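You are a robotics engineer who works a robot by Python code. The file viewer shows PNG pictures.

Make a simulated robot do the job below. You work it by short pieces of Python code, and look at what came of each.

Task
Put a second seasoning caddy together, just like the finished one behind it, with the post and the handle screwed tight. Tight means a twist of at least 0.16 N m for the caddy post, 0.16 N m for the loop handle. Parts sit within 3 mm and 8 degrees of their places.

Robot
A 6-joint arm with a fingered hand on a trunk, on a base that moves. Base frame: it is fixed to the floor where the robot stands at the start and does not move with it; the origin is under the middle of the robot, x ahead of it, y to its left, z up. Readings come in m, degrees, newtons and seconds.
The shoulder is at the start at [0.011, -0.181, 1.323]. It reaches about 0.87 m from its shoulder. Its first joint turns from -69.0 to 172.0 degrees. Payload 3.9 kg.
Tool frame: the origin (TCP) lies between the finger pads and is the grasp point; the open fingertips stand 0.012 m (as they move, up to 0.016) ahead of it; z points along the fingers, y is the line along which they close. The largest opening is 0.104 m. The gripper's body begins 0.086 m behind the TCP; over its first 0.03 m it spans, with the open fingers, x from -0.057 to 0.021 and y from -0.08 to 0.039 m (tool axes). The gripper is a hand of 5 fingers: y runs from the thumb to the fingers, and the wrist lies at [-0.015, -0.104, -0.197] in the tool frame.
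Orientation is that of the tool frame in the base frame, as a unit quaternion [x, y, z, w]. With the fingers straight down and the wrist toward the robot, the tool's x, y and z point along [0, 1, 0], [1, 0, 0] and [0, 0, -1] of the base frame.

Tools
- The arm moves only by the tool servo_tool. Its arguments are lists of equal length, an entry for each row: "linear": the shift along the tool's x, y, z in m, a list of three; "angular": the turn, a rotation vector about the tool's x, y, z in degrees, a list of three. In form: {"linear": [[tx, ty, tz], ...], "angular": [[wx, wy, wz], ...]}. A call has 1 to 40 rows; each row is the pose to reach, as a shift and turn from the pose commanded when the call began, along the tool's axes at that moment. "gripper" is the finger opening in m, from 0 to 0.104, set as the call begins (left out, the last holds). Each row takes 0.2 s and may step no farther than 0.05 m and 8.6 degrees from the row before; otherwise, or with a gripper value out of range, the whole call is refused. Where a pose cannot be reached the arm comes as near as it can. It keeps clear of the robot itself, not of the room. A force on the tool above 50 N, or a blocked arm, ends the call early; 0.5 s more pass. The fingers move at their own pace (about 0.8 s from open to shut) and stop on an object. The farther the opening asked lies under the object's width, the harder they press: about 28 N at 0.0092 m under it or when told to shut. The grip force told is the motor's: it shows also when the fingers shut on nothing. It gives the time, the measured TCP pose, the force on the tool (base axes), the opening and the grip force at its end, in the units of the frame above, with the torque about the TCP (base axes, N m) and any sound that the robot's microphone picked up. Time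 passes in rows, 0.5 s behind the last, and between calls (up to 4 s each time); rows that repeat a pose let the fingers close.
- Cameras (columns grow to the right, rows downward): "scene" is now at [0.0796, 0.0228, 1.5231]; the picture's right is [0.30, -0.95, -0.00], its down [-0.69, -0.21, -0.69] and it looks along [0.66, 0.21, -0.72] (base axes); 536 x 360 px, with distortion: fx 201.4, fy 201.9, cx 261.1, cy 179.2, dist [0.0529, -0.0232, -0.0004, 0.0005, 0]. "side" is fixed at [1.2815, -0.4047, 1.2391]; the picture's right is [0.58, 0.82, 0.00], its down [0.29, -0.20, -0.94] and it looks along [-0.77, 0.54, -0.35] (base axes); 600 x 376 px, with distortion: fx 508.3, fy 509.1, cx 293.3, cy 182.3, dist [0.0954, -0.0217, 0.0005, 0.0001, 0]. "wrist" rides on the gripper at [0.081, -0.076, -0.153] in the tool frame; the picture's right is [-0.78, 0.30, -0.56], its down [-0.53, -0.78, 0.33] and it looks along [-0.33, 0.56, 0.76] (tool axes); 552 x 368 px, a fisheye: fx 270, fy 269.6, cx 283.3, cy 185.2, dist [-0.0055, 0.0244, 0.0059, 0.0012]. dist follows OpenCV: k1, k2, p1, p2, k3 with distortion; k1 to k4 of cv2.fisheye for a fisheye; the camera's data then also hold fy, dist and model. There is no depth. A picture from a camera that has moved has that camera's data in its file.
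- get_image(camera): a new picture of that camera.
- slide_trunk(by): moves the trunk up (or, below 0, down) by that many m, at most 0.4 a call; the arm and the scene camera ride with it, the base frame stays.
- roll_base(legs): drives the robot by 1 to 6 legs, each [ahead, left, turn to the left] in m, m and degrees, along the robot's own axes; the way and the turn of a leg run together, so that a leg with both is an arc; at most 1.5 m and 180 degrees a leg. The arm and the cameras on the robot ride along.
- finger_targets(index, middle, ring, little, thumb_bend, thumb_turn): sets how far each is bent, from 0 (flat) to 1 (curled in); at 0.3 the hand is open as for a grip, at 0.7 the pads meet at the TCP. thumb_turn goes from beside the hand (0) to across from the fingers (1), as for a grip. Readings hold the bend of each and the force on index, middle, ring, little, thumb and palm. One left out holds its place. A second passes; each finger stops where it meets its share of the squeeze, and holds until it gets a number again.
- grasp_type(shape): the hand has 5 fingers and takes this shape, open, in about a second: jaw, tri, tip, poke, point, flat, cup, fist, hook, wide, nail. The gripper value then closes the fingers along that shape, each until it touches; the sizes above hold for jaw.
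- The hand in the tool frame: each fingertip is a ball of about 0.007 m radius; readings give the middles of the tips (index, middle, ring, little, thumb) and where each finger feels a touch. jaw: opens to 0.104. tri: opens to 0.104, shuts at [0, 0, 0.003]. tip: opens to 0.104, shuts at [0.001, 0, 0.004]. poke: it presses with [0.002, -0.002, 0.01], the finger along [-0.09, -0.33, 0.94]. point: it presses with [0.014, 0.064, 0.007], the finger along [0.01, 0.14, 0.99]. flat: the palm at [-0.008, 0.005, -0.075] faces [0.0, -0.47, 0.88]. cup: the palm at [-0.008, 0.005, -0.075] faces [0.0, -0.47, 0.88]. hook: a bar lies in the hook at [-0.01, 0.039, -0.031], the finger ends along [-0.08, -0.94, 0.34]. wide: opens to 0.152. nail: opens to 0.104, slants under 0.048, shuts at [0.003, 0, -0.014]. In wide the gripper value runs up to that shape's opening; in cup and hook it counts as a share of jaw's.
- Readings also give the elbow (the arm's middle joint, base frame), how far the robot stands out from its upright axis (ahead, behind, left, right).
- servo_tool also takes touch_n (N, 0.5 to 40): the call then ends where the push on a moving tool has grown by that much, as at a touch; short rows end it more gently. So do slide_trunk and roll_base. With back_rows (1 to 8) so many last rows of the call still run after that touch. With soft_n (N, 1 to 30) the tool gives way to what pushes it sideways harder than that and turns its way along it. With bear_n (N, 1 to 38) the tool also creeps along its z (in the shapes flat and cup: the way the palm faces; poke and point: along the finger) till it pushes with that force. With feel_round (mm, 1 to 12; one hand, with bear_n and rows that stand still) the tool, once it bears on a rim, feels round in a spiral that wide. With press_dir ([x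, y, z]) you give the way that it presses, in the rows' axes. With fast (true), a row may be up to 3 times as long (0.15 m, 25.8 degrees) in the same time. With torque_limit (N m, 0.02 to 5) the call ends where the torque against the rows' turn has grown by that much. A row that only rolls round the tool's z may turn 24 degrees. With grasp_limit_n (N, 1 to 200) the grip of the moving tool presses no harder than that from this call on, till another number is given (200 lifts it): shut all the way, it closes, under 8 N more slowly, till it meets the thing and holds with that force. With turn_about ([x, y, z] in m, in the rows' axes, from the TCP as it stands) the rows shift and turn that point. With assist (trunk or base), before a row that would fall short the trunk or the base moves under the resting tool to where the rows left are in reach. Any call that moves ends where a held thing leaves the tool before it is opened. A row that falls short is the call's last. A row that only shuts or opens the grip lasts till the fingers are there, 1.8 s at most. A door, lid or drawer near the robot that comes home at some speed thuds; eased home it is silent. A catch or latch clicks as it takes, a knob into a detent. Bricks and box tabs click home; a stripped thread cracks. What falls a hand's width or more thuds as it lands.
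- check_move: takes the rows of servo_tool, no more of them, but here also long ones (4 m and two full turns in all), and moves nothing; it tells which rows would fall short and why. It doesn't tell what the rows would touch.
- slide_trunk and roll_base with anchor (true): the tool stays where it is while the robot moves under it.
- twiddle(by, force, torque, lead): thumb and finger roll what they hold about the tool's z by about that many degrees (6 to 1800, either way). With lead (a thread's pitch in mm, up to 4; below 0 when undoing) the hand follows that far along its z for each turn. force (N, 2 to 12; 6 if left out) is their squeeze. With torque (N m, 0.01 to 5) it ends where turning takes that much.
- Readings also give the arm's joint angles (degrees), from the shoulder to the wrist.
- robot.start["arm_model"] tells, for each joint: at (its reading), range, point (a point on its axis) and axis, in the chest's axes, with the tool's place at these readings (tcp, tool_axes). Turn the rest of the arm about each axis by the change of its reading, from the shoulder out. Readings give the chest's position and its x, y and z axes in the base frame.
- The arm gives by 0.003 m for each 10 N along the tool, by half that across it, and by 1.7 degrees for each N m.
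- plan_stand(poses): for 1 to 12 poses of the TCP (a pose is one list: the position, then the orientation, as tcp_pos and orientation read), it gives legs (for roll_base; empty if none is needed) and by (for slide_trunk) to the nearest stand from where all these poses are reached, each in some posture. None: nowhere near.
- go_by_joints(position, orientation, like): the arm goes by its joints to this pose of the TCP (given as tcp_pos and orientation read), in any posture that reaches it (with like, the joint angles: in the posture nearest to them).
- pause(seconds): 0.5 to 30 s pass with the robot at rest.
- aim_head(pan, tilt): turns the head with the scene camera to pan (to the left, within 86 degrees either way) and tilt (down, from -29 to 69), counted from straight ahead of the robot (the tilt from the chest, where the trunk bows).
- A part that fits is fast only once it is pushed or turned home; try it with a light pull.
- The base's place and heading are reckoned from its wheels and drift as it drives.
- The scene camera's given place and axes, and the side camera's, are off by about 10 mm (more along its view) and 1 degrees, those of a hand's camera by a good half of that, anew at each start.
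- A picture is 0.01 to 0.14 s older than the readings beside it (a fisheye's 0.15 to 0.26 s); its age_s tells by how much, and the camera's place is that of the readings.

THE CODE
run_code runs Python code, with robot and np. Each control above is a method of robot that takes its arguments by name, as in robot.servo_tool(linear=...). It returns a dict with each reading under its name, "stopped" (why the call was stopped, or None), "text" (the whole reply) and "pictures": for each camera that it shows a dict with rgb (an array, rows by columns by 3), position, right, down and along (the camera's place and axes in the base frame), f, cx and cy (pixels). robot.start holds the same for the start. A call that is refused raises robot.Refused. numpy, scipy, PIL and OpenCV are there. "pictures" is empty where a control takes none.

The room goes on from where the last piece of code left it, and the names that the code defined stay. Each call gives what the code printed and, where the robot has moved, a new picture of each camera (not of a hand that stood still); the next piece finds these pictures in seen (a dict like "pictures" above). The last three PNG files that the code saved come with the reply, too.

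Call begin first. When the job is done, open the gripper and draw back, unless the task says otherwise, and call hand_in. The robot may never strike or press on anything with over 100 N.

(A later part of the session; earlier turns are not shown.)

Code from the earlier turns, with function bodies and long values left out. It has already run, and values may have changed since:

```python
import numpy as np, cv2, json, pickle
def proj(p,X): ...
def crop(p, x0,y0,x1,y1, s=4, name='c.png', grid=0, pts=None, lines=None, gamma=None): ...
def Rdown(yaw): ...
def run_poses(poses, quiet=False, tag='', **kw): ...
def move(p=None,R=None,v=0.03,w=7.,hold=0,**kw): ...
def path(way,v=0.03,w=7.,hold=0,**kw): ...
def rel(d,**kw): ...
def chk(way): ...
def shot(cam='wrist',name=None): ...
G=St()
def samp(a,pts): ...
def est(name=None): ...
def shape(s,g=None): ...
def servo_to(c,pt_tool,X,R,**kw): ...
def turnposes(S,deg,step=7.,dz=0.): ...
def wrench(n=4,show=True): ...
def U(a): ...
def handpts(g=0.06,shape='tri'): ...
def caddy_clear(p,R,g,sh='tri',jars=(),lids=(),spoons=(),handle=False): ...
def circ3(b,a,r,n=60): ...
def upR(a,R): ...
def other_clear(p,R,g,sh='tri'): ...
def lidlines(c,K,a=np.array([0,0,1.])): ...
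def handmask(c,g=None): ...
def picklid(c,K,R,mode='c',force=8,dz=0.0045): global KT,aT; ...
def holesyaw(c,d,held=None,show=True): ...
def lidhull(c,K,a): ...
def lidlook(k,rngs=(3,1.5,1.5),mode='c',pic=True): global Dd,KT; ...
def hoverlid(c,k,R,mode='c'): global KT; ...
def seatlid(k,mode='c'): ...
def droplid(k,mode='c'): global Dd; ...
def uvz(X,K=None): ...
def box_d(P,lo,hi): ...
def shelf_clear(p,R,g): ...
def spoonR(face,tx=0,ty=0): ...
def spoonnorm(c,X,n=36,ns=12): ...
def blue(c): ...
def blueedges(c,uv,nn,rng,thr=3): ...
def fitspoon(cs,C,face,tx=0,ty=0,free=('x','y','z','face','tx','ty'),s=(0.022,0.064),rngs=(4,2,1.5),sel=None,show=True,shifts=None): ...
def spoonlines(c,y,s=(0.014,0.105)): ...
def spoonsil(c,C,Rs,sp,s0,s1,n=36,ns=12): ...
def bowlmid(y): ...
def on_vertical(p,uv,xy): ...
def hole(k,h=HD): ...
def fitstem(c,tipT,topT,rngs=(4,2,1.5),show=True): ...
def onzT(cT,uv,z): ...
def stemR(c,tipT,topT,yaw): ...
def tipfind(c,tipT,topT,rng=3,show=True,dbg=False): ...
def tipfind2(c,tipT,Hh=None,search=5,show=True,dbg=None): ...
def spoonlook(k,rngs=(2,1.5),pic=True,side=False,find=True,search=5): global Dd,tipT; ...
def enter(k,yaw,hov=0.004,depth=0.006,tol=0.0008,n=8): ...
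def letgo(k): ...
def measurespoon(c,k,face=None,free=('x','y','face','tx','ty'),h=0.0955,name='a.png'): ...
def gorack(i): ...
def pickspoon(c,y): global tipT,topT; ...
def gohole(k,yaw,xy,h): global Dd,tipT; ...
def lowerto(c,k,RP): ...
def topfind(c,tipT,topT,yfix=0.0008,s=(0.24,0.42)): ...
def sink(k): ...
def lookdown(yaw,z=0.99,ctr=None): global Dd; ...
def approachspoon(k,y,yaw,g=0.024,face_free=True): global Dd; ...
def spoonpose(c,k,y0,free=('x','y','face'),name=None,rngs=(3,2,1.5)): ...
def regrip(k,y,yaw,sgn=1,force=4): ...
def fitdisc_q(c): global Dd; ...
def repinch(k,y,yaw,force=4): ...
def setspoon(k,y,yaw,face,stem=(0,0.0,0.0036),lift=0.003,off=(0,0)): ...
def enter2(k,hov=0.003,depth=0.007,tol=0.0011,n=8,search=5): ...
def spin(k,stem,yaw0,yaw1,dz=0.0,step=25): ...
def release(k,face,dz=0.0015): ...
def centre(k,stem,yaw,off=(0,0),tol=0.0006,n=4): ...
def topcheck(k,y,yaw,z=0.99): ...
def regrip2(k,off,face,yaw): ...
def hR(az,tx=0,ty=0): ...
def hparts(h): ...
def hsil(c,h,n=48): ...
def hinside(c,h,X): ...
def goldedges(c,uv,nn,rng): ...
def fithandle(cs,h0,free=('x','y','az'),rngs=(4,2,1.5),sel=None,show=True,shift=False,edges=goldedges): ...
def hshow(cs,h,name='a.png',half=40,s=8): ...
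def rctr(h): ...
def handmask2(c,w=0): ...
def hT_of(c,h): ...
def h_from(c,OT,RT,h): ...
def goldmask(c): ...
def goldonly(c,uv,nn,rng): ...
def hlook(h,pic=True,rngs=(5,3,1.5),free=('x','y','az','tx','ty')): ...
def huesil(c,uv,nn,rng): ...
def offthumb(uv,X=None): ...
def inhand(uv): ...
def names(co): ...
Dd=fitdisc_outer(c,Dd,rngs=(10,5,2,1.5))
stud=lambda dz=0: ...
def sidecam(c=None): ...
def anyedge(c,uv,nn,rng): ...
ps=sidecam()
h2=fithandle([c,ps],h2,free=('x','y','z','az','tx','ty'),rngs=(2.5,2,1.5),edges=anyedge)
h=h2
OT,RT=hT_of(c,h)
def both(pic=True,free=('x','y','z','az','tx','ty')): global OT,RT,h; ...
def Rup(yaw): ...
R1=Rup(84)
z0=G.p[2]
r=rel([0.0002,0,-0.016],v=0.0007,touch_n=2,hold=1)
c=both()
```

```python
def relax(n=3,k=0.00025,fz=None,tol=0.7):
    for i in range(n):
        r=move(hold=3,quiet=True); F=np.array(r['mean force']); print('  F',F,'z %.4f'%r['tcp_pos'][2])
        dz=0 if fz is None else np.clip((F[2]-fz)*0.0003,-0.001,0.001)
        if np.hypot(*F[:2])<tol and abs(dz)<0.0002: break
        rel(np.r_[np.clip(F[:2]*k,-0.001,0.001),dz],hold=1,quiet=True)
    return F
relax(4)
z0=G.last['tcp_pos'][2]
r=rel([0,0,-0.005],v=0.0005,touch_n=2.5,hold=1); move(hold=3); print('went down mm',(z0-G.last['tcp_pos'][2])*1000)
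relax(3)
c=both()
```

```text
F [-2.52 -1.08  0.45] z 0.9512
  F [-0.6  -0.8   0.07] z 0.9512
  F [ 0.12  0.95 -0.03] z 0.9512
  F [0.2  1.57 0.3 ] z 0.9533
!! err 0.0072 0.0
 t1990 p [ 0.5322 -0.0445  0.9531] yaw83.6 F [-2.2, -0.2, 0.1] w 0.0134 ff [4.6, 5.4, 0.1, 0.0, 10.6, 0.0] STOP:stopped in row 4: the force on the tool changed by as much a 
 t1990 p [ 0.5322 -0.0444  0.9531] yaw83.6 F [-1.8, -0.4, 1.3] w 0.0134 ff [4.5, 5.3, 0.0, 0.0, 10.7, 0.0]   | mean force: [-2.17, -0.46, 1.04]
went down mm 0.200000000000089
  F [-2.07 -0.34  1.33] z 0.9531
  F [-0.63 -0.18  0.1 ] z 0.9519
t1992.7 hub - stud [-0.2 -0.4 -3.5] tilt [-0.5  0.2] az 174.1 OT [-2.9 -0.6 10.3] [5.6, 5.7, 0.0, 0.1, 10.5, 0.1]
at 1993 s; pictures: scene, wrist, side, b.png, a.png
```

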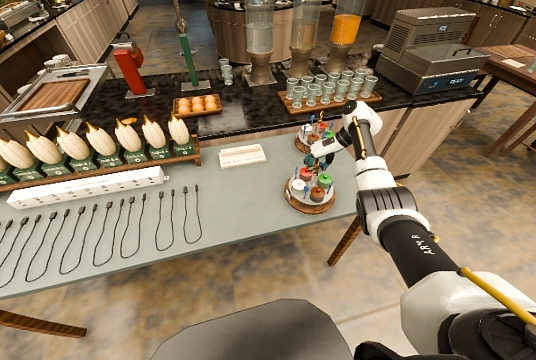

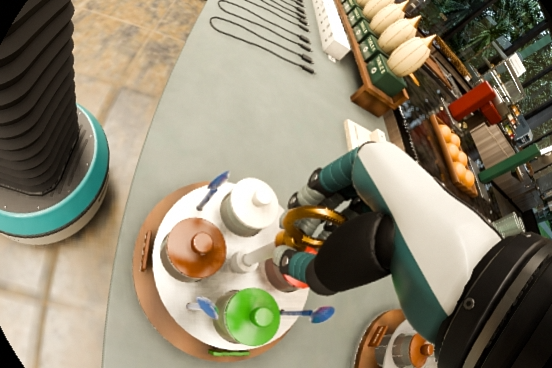

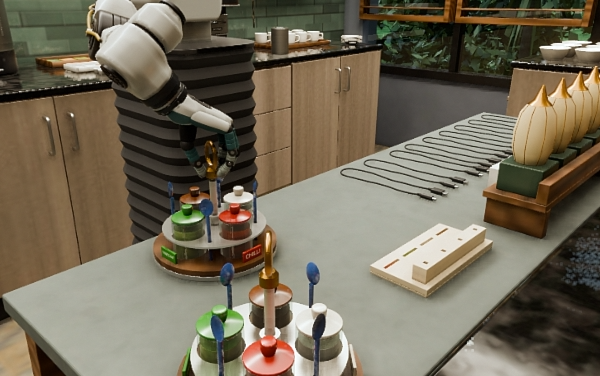

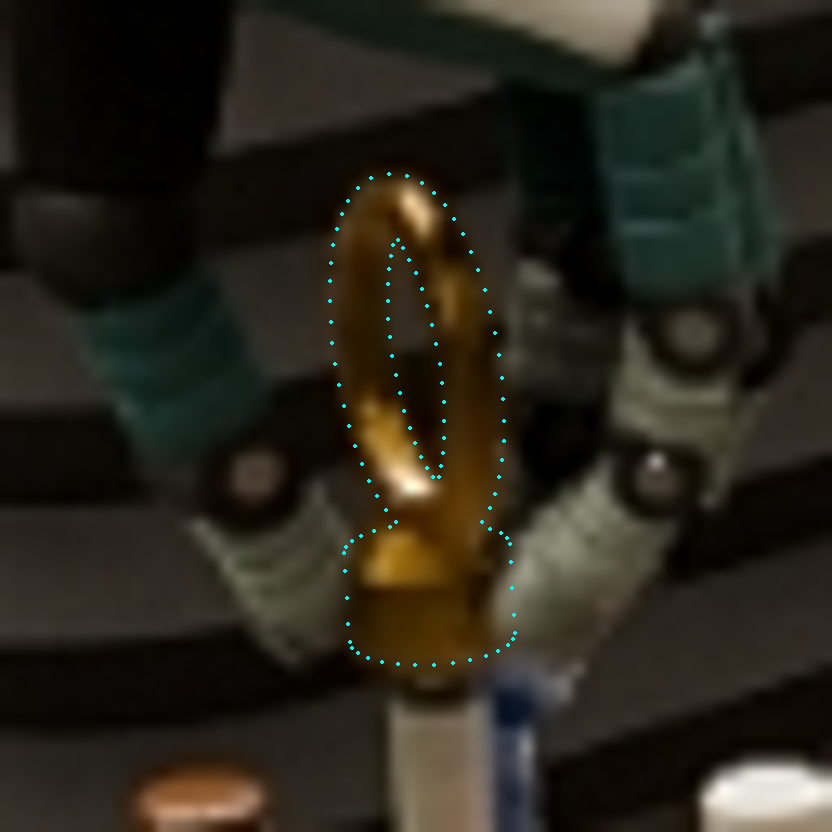

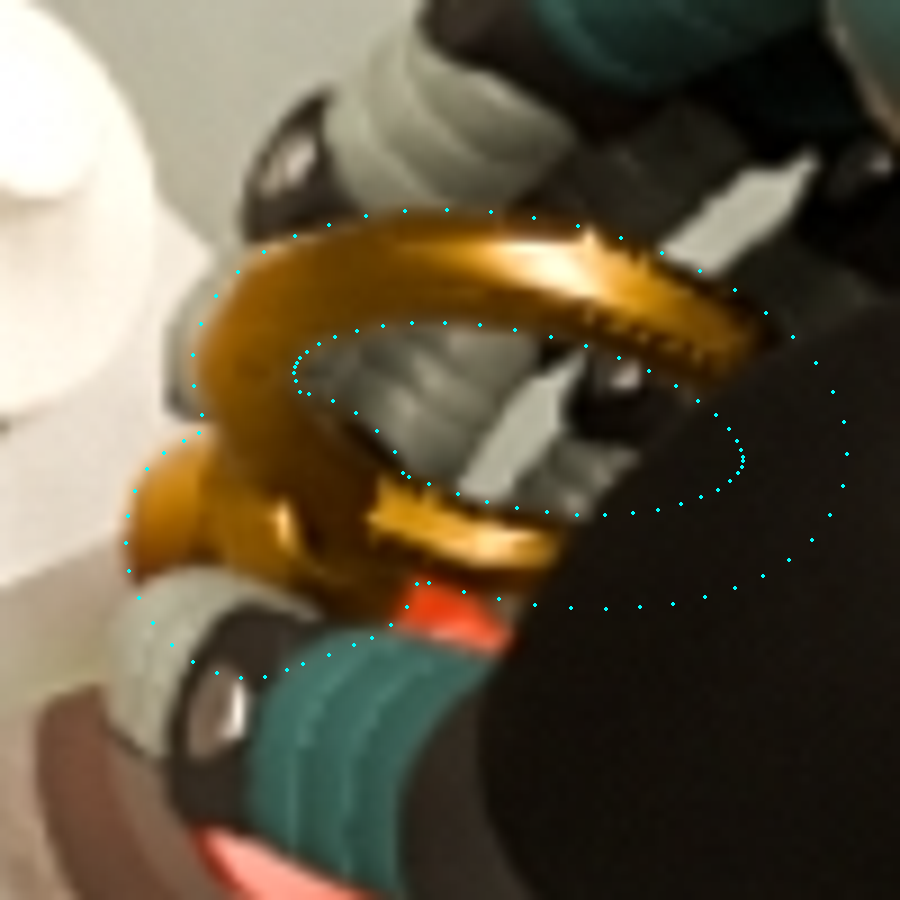

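```python
def yawnow(): return np.degrees(np.arctan2(G.R[1,1],G.R[0,1]))
def screw(ptT,deg,step=12.,fz=1.2,mlim=0.06,k=0.00022,log=True,flim=5):
    n=int(np.ceil(abs(deg)/step)); F=np.array(move(hold=2,quiet=True)['mean force']); out=[]
    for i in range(n):
        S=G.p+G.R@ptT; corr=np.r_[np.clip(F[:2]*k,-0.001,0.001),np.clip((F[2]-fz)*0.00025,-0.0006,0.0006)]
        P=turnposes(S,deg/n,3.); P=[(p+corr*min(1,(j+1)/2),R) for j,(p,R) in enumerate(P)]
        r=run_poses(P+[P[-1]]*2,quiet=True); F=np.array(r['mean force']); M=np.array(r['moment'])+np.cross(-G.R@ptT,F)
        out.append((round(yawnow()),F.round(1).tolist(),round(float(M[2]),3)))
        if r.get('sound'): print('SOUND',r['sound'])
        if r['stopped'] or M[2]>mlim or np.hypot(*F[:2])>flim: print('halt',r['stopped']); break
    if log:
        for o in out: print('  ',o)
    return out
S=G.p+G.R@OT; print(chk(turnposes(S,-170,20.)))
out=screw(OT,-84)
c=both()
```

```text
(np.float64(0.1), np.float64(15.0), array([  39.,    1.,    0.,   60.,  -40., -100.,   91.]))
halt None
   (72, [-1.2, 0.3, -0.1], 0.04)
   (60, [0.3, -0.3, 2.2], 0.03)
   (48, [0.9, 0.4, -0.1], 0.048)
   (36, [1.8, 1.7, 0.8], 0.064)
t1998.6 hub - stud [ 1.1 -0.2 -4.3] tilt [-1.5  0.1] az 128.6 OT [-4.   1.3 11.5] [6.4, 6.4, 0.1, 0.0, 8.6, 0.0]
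at 1999 s; pictures: scene, wrist, side, b.png, a.png
```

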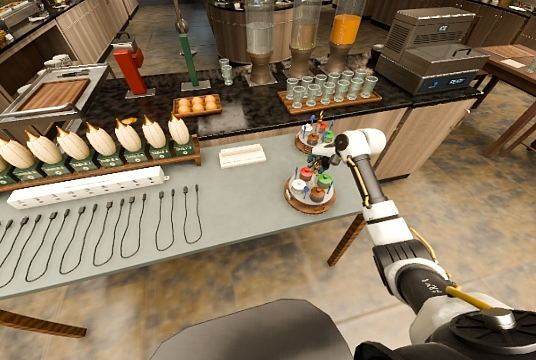

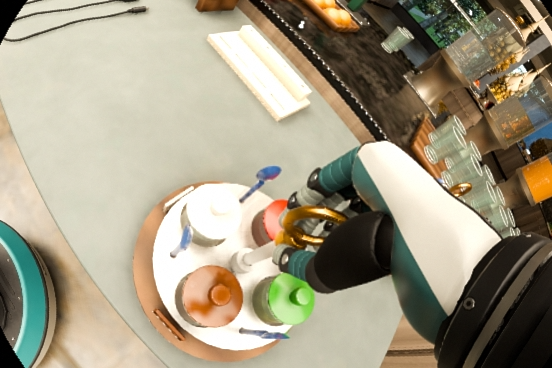

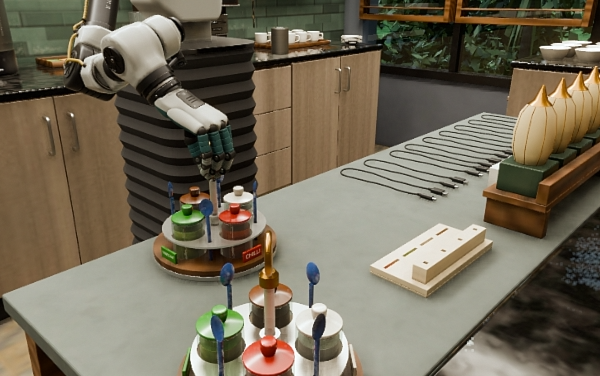

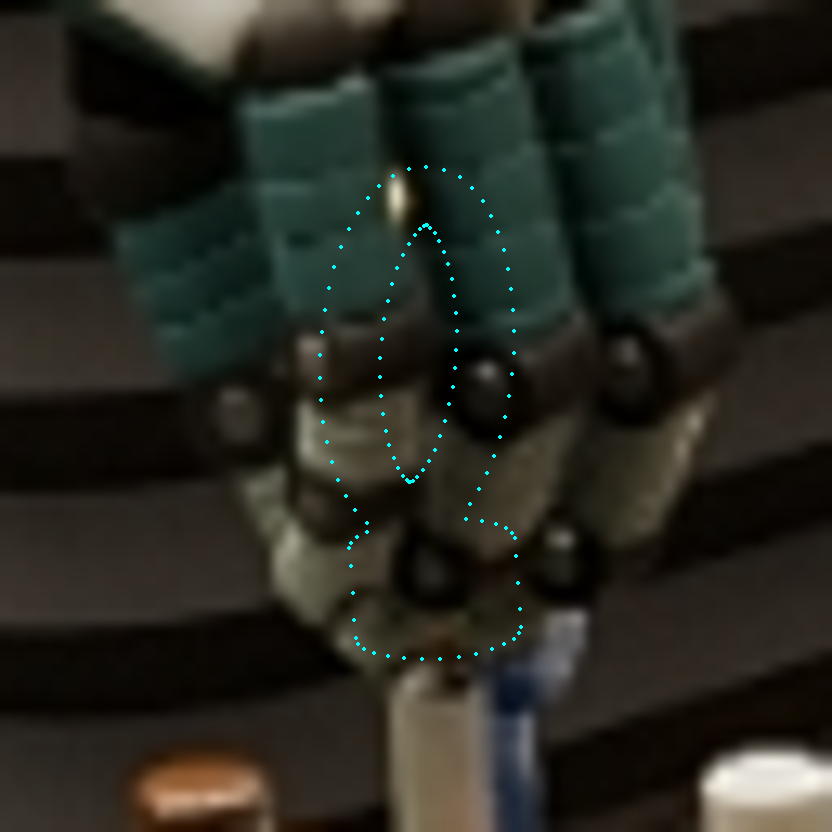

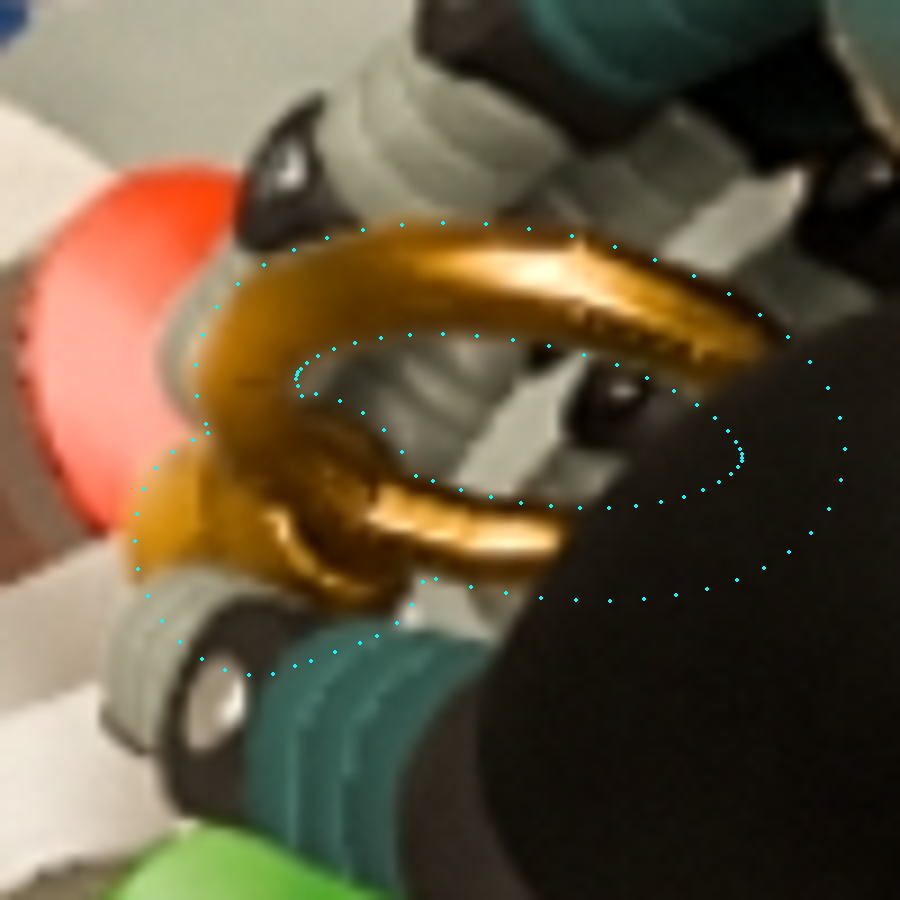

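```python
OT=np.array([-0.0024,-0.0003,0.0108])
def tq(ptT,n=6,show=True):
    Fs=[];Ms=[]
    for i in range(n):
        r=robot.pause(seconds=0.5); G.last=r; Fs.append(r['mean force']); Ms.append(r['moment'])
    F=np.mean(Fs,0); M=np.array(Ms)+np.cross(-G.R@ptT,F)
    if show: print('F',F.round(2),'M',M.mean(0).round(3),'Mz each',M[:,2].round(3),r['finger forces'],r.get('sound',''))
    return M[:,2].mean()
relax(3); tq(OT)
out=screw(OT,-36,mlim=0.09); tq(OT)
```

```text
F [1.66 2.12 0.72] z 0.9523
  F [0.7  0.84 1.6 ] z 0.9521
  F [0.32 0.15 0.65] z 0.9530
F [-0.08  0.03  0.3 ] M [ 0.    -0.019  0.032] Mz each [0.01 0.03 0.04 0.02 0.04 0.05] [5.3, 6.5, 0.1, 0.0, 9.7, 0.0] 
   (24, [2.2, 1.0, -0.4], 0.065)
   (12, [0.8, 2.3, 0.3], 0.017)
   (0, [-0.3, 1.9, -0.5], 0.07)
F [ 0.16  2.05 -0.25] M [-0.006 -0.012  0.017] Mz each [ 0.019 -0.011  0.049  0.049 -0.021  0.019] [4.2, 5.5, 0.0, 0.0, 9.7, 0.0]
at 2013 s; pictures: scene, wrist, side
```

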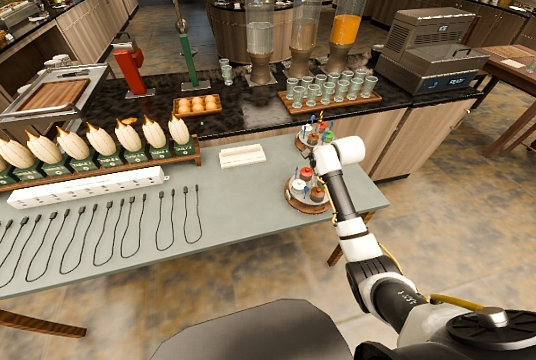

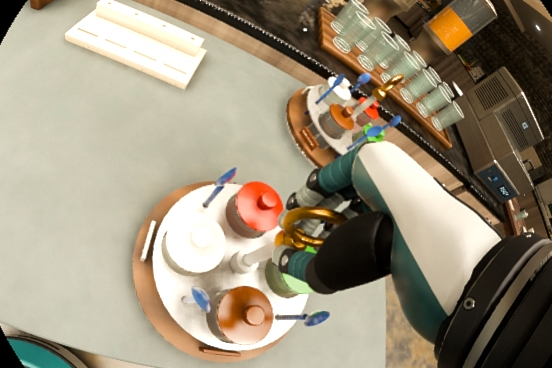

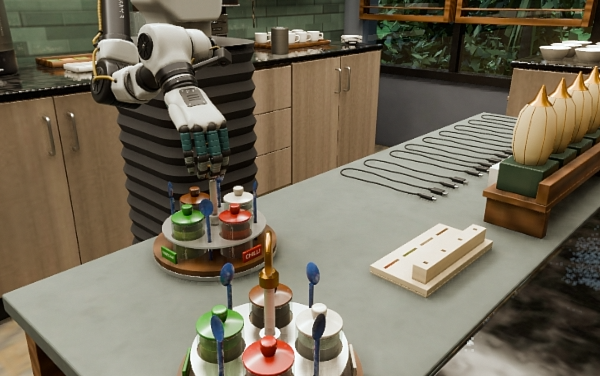

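```python
out=screw(OT,-88,mlim=0.11); tq(OT)
F=relax(3)
for i in range(3):
    rel([0,0,0.0005],hold=1,quiet=True); r=move(hold=3,quiet=True); print(r['mean force'])
    if r['mean force'][2]<-2: break
F=relax(4,fz=0.5)
c=both()
```

```text
(-11, [2.4, 1.1, 1.0], 0.036)
   (-22, [1.8, 1.5, 1.7], 0.047)
   (-33, [2.7, 0.4, 0.9], 0.066)
   (-44, [2.4, -1.7, 0.5], 0.104)
   (-55, [0.1, -1.4, 2.1], 0.078)
   (-66, [2.0, -1.2, 0.2], 0.046)
   (-77, [2.6, -2.0, -0.4], 0.045)
   (-88, [2.9, -2.1, 1.7], 0.075)
F [ 2.39 -1.62  1.32] M [-0.004  0.017  0.039] Mz each [0.026 0.026 0.036 0.056 0.056 0.036] [4.3, 7.4, 0.0, 0.0, 9.3, 0.1] 
  F [ 2.24 -1.55  1.22] z 0.9506
  F [ 0.81 -1.26  0.42] z 0.9507
  F [-0.24 -1.2   0.24] z 0.9509
[-0.62, 1.44, 0.08]
[-1.27, 1.81, 0.27]
[-1.54, 0.71, -2.1]
  F [-1.63  0.05 -2.39] z 0.9515
  F [ 0.56  0.98 -1.16] z 0.9515
  F [ 0.85  2.21 -0.67] z 0.9516
  F [ 0.01  0.93 -0.31] z 0.9515
t2041.6 hub - stud [-0.6  0.2 -4.2] tilt [1.9 0.5] az 5.8 OT [-4.3 -0.3 11.1] [3.7, 6.5, 0.1, 0.1, 9.5, 0.0]
at 2042 s; pictures: scene, wrist, side, b.png, a.png
```

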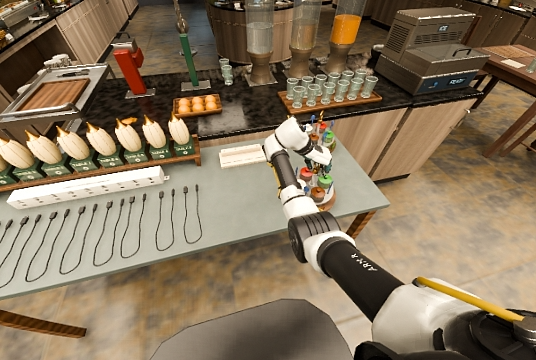

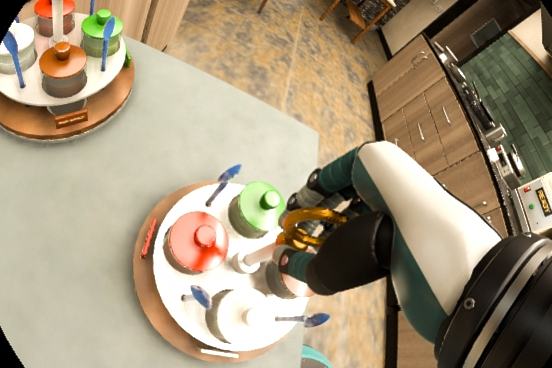

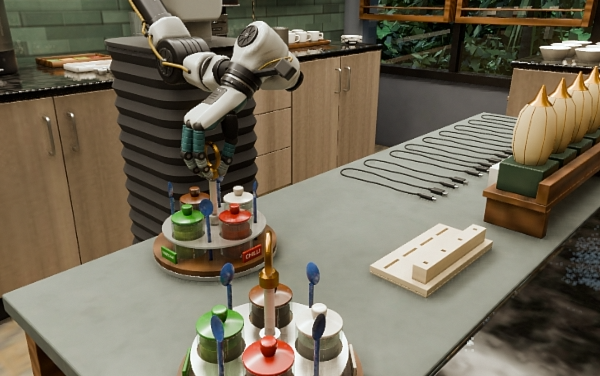

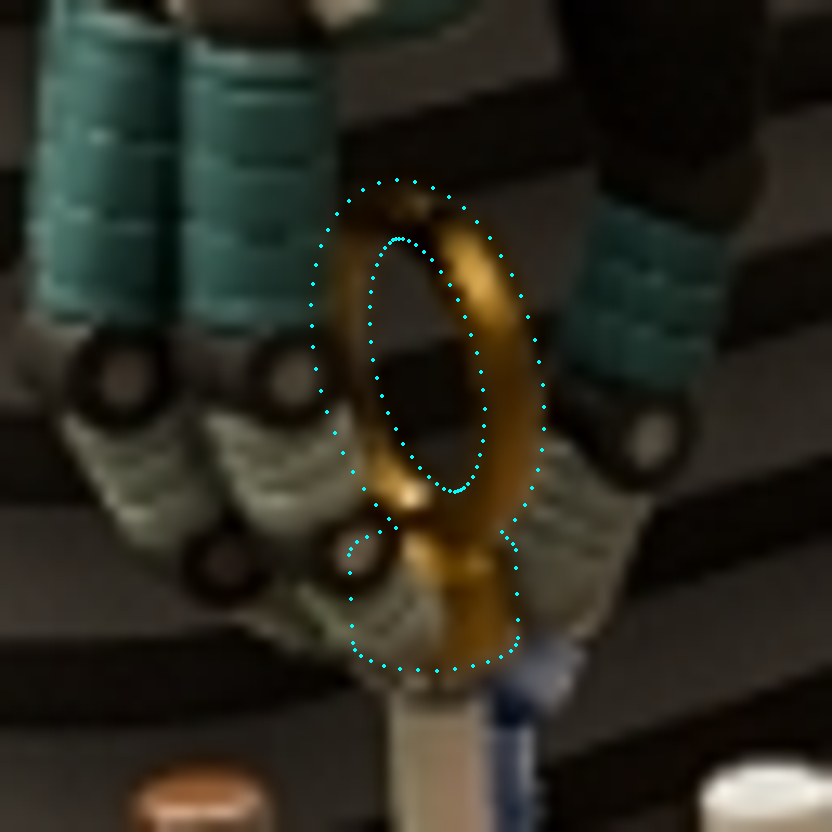

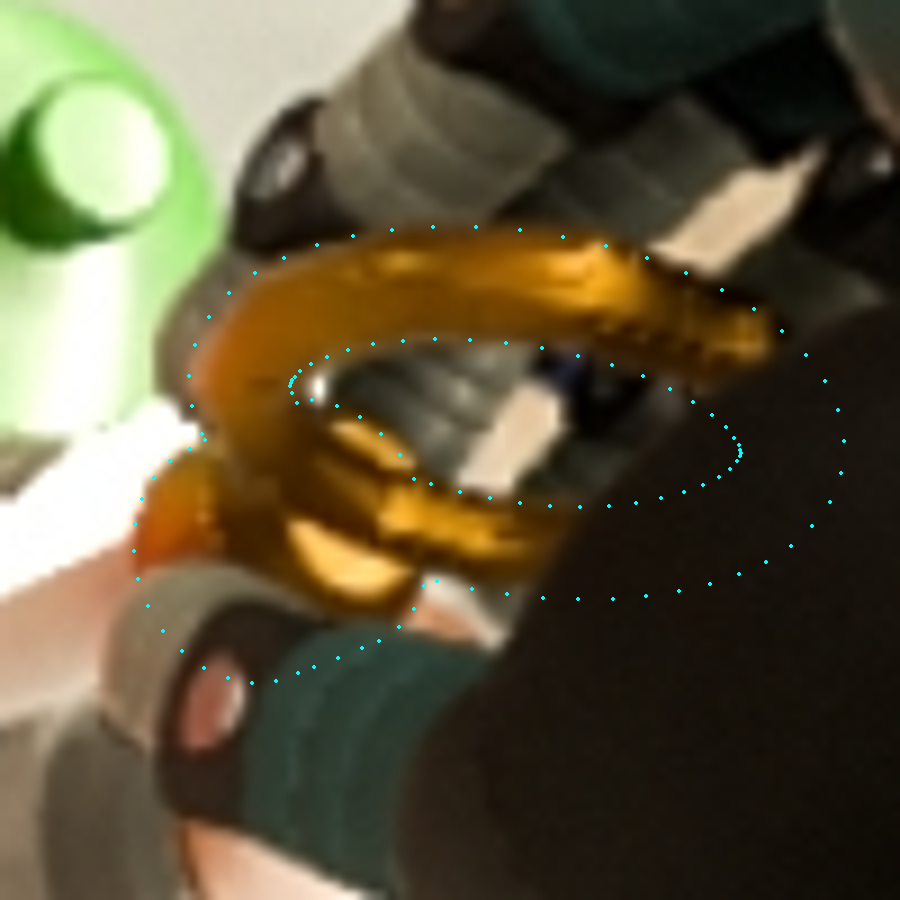

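```python
move(gripper=0.006,grasp_limit_n=2,hold=5,quiet=True)
move(gripper=0.024,hold=4,quiet=True); r=move(gripper=0.036,hold=4,grasp_limit_n=4)
r=rel([0,0,0.07],v=0.004,touch_n=1.5,hold=4); assert r['stopped'] is None
def hstate(pic=True,free=('x','y','z','az','tx','ty'),rngs=(3,2,1.5)):
    global h
    c=est(); D0=Dd[:2].copy(); fitdisc_q(c); ps=sidecam(); h[:2]+=(Dd[:2]-D0)*1000
    h=fithandle([c,ps],h,free=free,rngs=rngs,edges=anyedge,show=False)
    print('t%.1f hub - stud'%G.last['clock'],(h[:3]-stud()*1000).round(1),'tilt',h[4:6].round(1),'az %.1f'%h[3])
    if pic: hshow(ps,h,'b.png',half=32,s=13); hshow(c,h,'a.png',half=50,s=9)
    return c
c=hstate()
```

```text
t2046 p [ 0.5403 -0.0426  0.9503] yaw-88.0 F [0.1, -0.1, 0.2] w 0.0351 ff [0.0, 0.1, 0.0, 0.0, 0.1, 0.0]   | mean force: [-0.2, -0.15, -0.02]
 t2051 p [ 0.5409 -0.0428  1.0201] yaw-88.0 F [0.2, 0.1, -0.1] w 0.0351 ff [0.0, 0.0, 0.0, 0.0, 0.1, 0.0]   | mean force: [0.3, 0.04, -0.08]
t2050.9 hub - stud [ 0.3 -0.  -4. ] tilt [-0.9 -0.4] az 6.2
at 2051 s; pictures: scene, wrist, side, b.png, a.png
```

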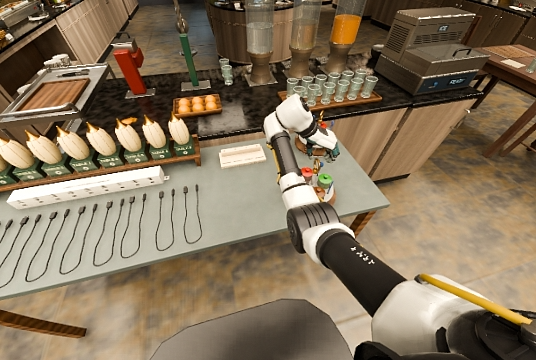

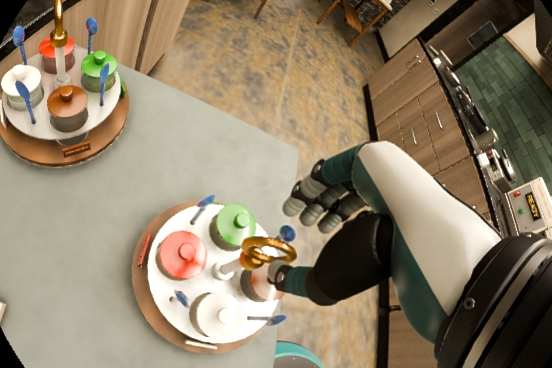

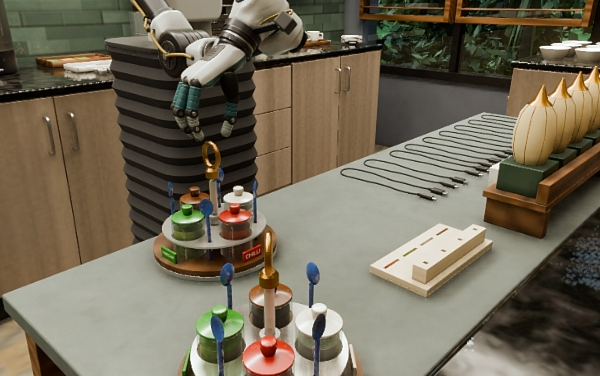

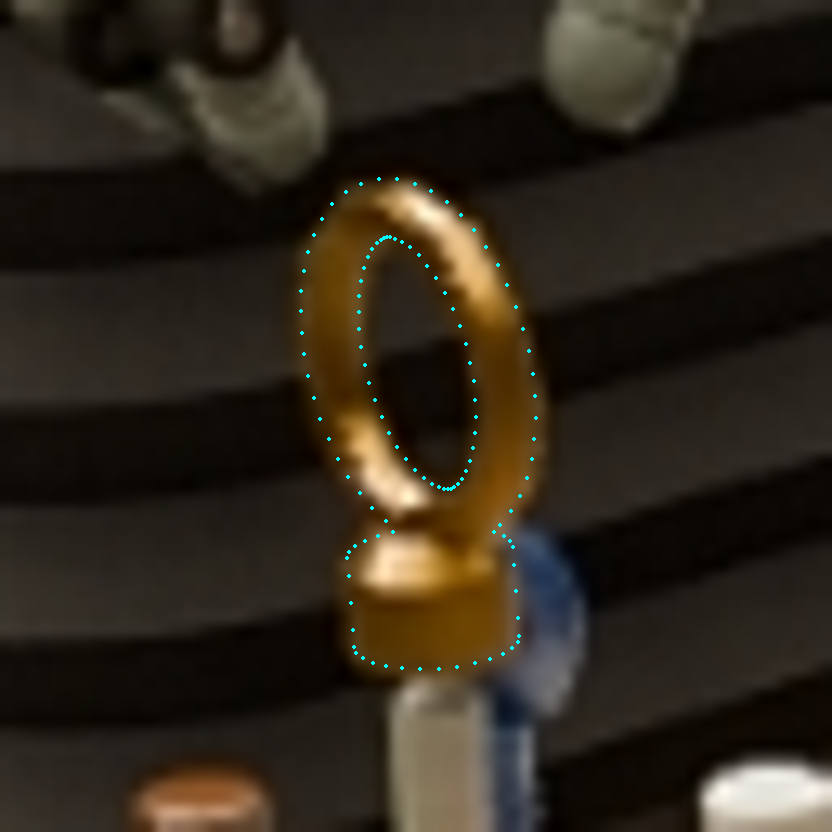

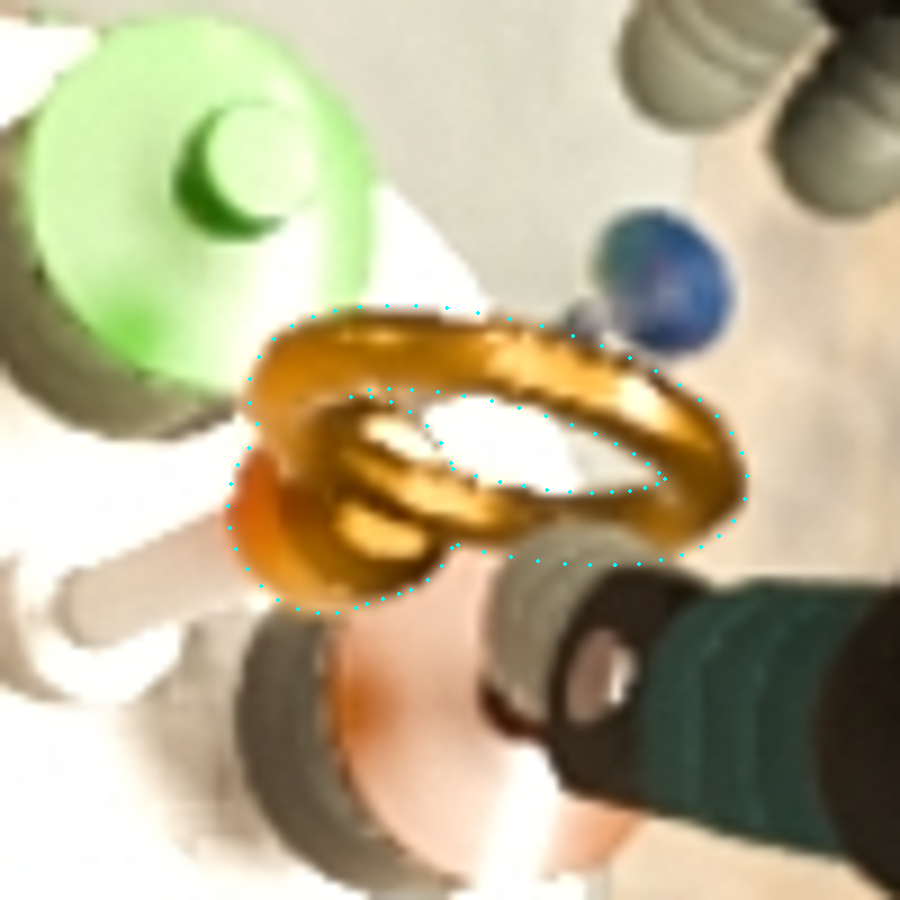

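```python
rel([0,0,0.02],v=0.01,quiet=True)
way=[(np.r_[Dd[:2],1.04],Rdown(-40)),(np.r_[Dd[:2]-0.05*U(11)[:2],1.04],Rdown(11))]; print(chk(way))
path(way,v=0.012,w=6,hold=1,quiet=True)
shape('tip',0.104); r=move(hold=5); print(r['fingertips'])
ptI=np.array(r['fingertips'][0]); RC=Rdown(11)
c=hstate(free=('x','y','z','az'))
ring=lambda:np.array([Dd[0],Dd[1],h[2]/1000+h[8]/1000])
for a in range(0,360,60):
    p=ring()+0.023*U(a)-RC@ptI; print(a,chk([(p,RC)])[:2],caddy_clear(p,RC,0.104,'tip',(),(0,1,2,3),(0,1,2,3)))
```

```text
(np.float64(0.0), np.float64(9.0), array([ 20.,  31.,   0., 112.,  29., -91.,  11.]))
 t2059 p [ 0.4855 -0.0528  1.0395] yaw11.0 F [-0.2, -0.1, -0.6] w 0.0971 ff [0.1, 0.0, 0.0, 0.0, 0.0, 0.1]   | mean force: [-0.05, 0.07, -0.02]
[[-0.0001, 0.0576, 0.0018], [-0.0088, -0.0043, -0.0472], [-0.025, -0.0067, -0.0554], [-0.0374, -0.0069, -0.0614], [0.0, -0.0597, 0.0024]]
t2059.0 hub - stud [ 0.4  0.3 -3.6] tilt [-0.9 -0.4] az 6.8
0 (np.float64(0.0), np.float64(26.0)) {'post': 27, 'disc': 115, 'hub': 100, 'l0': 67, 'l1': 83, 'l2': 69, 'l3': 78, 's0': 60, 's1': 66, 's2': 62, 's3': 54}
60 (np.float64(0.0), np.float64(25.0)) {'post': 27, 'disc': 115, 'hub': 100, 'l0': 71, 'l1': 71, 'l2': 74, 'l3': 89, 's0': 50, 's1': 58, 's2': 79, 's3': 72}
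120 (np.float64(0.0), np.float64(25.0)) {'post': 26, 'disc': 115, 'hub': 100, 'l0': 84, 'l1': 68, 'l2': 77, 'l3': 91, 's0': 62, 's1': 54, 's2': 80, 's3': 85}
180 (np.float64(0.0), np.float64(26.0)) {'post': 25, 'disc': 115, 'hub': 100, 'l0': 90, 'l1': 78, 'l2': 68, 'l3': 83, 's0': 80, 's1': 55, 's2': 61, 's3': 84}
240 (np.float64(0.0), np.float64(27.0)) {'post': 26, 'disc': 115, 'hub': 100, 'l0': 88, 'l1': 89, 'l2': 73, 'l3': 71, 's0': 87, 's1': 73, 's2': 52, 's3': 69}
300 (np.float64(0.0), np.float64(27.0)) {'post': 26, 'disc': 115, 'hub': 100, 'l0': 76, 'l1': 91, 'l2': 78, 'l3': 68, 's0': 78, 's1': 85, 's2': 63, 's3': 53}
at 2059 s; pictures: scene, wrist, side, b.png, a.png
```

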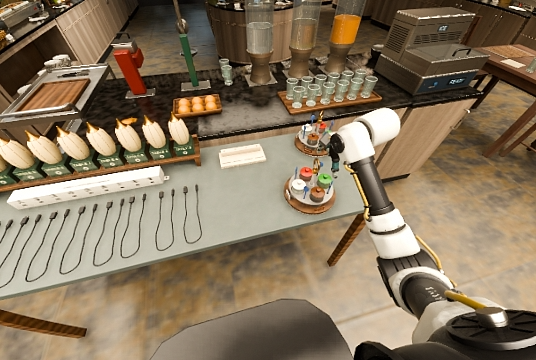

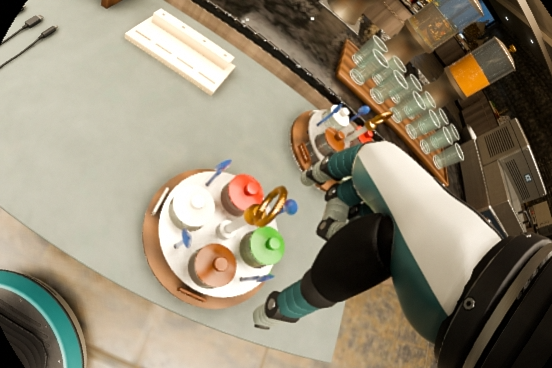

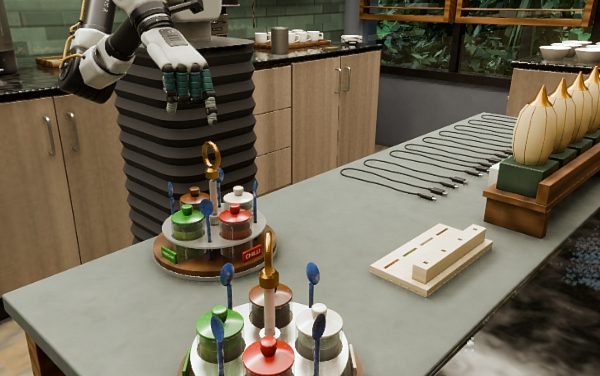

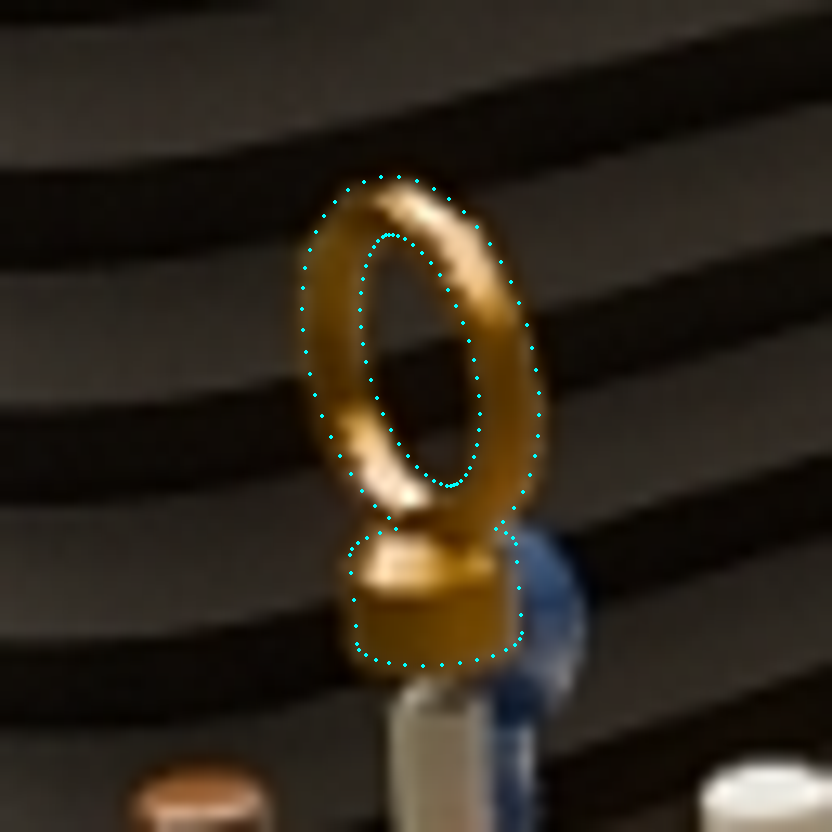

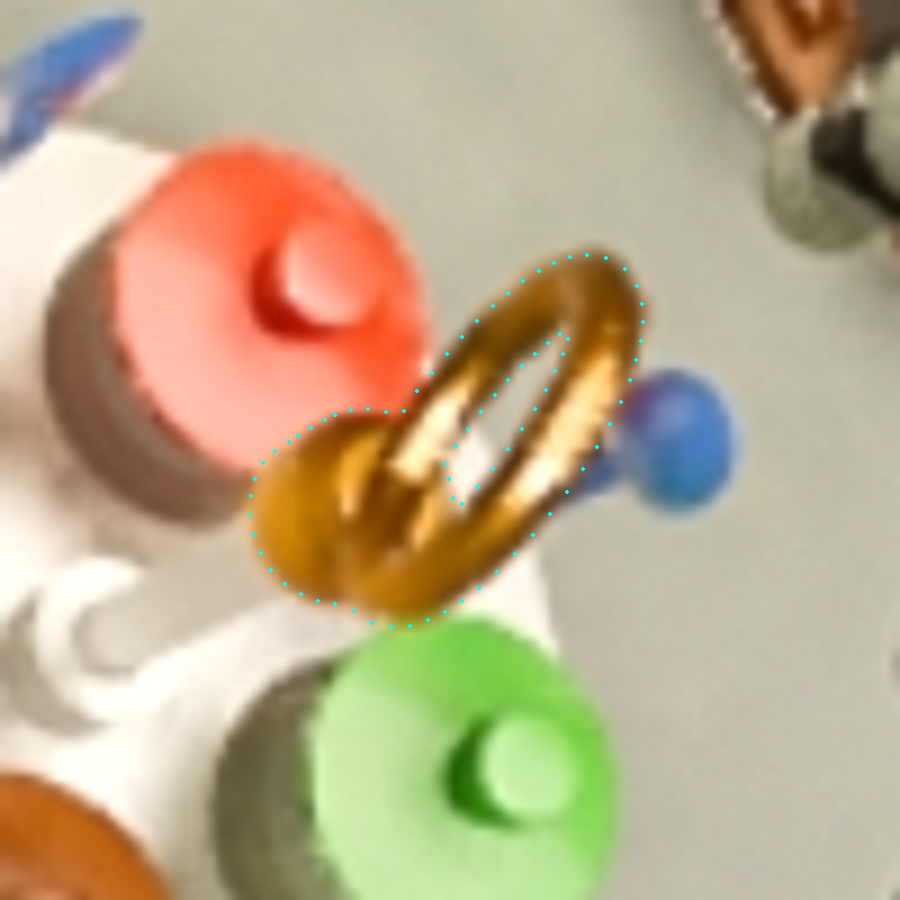

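```python
c=est(); ps=sidecam(); W=lambda t:c['tp']+c['tR']@np.array(t)
def ball(p,X,r): 
    v=X-np.array(p['position']); return proj(p,circ3(X,v,r))
Ls=[ball(ps,W(t),0.007) for t in G.last['fingertips']]+[ball(ps,W(s[:3]),s[3]) for s in handpts(0.104,'tip') if -0.05<s[2]<-0.03 and s[0]<-0.005]
crop(ps,150,60,240,150,11,'a.png',lines=Ls)
crop(c,280,130,400,260,8,'b.png',lines=[ball(c,W(t),0.007) for t in G.last['fingertips']]+[ball(c,W(s[:3]),s[3]) for s in handpts(0.104,'tip') if -0.05<s[2]<-0.03 and -0.02<s[0]<-0.005])
```

```text
at 2061 s; pictures: a.png, b.png
```

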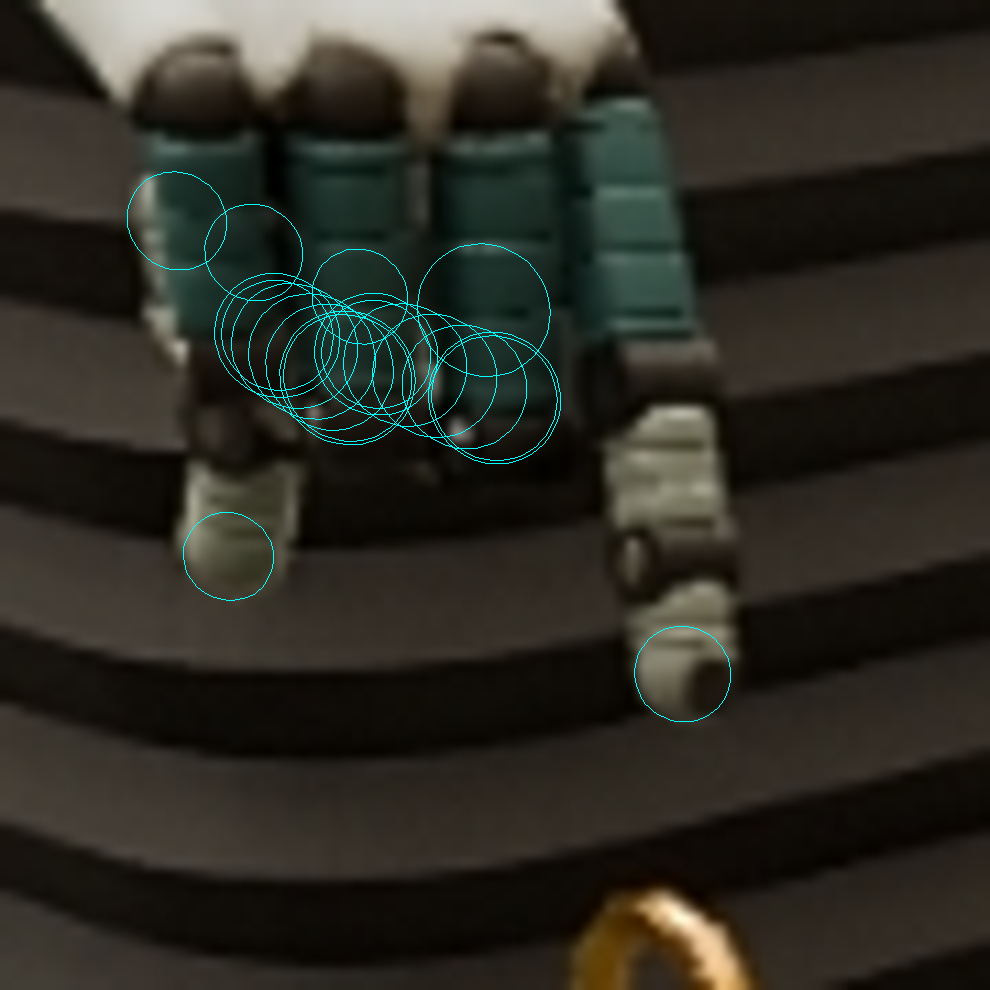

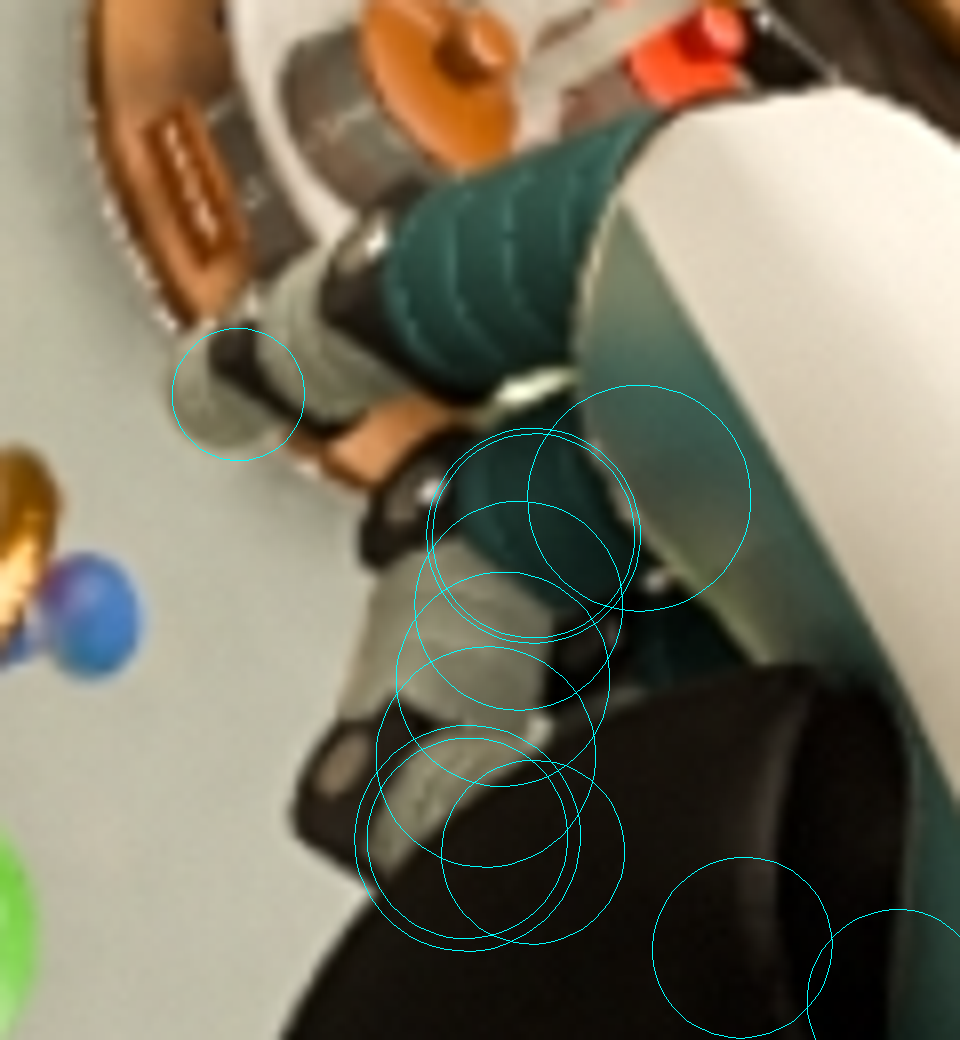

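```python
r=robot.finger_targets(middle=1.0,ring=1.0,little=1.0); G.last=r; print(r['bend'],r['fingertips'])
ptI=np.array(r['fingertips'][0]); RCR=0.0222
pin=lambda a,dz=0:ring()+RCR*U(a)+[0,0,0.004+dz]
c=est(); fitdisc_q(c); aP=h[3]+70
servo_to(c,ptI,pin(aP,0.035),RC,v=0.006,hold=4)
c=hstate(pic=False,free=('x','y','z','az'))
servo_to(c,ptI,pin(aP,0.03),RC,v=0.004,hold=1)
r=rel([0,0,-0.03],v=0.003,touch_n=1.5,hold=1); move(hold=4,quiet=True)
c=hstate(free=('x','y','z','az')); print('pin err',((c['tp']+c['tR']@ptI-pin(aP))*1000).round(1))
```

```text
[0.31, 0.95, 0.97, 0.97, 0.3, 0.97] [[-0.0001, 0.0576, 0.0018], [-0.0094, -0.0036, -0.0516], [-0.0249, -0.0069, -0.058], [-0.0371, -0.0077, -0.0632], [0.0, -0.0597, 0.0024]]
Traceback (most recent call last):
  File "code256", line 5, in <module>
    c=est(); fitdisc_q(c); aP=h[3]+70
             ~~~~~~~~~^^^
  File "code181", line 32, in fitdisc_q
    Dd=fitdisc(c,Dd,free=(0,1),rngs=(3,1.5,1.5),mask=occl(c),bright=120,show=False); B[:2]=Dd[:2]
  File "code66", line 15, in fitdisc
    X,N=discmodel(d); uv,n=imnormals(c,X,N); off,ok=findedges(c,uv,n,rng=rng,thr=10); e=uv+n*off[:,None]
        ~~~~~~~~~^^^
  File "code66", line 6, in discmodel
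    X,N=ring(pol(c,rp,a+90*k),rw,32,-1); Xs.append(X); Ns.append(N)
        ~~~~^^^^^^^^^^^^^^^^^^^^^^^^^^^
TypeError: <lambda>() takes 0 positional arguments but 4 were given
at 2064 s; pictures: scene, wrist, side
```

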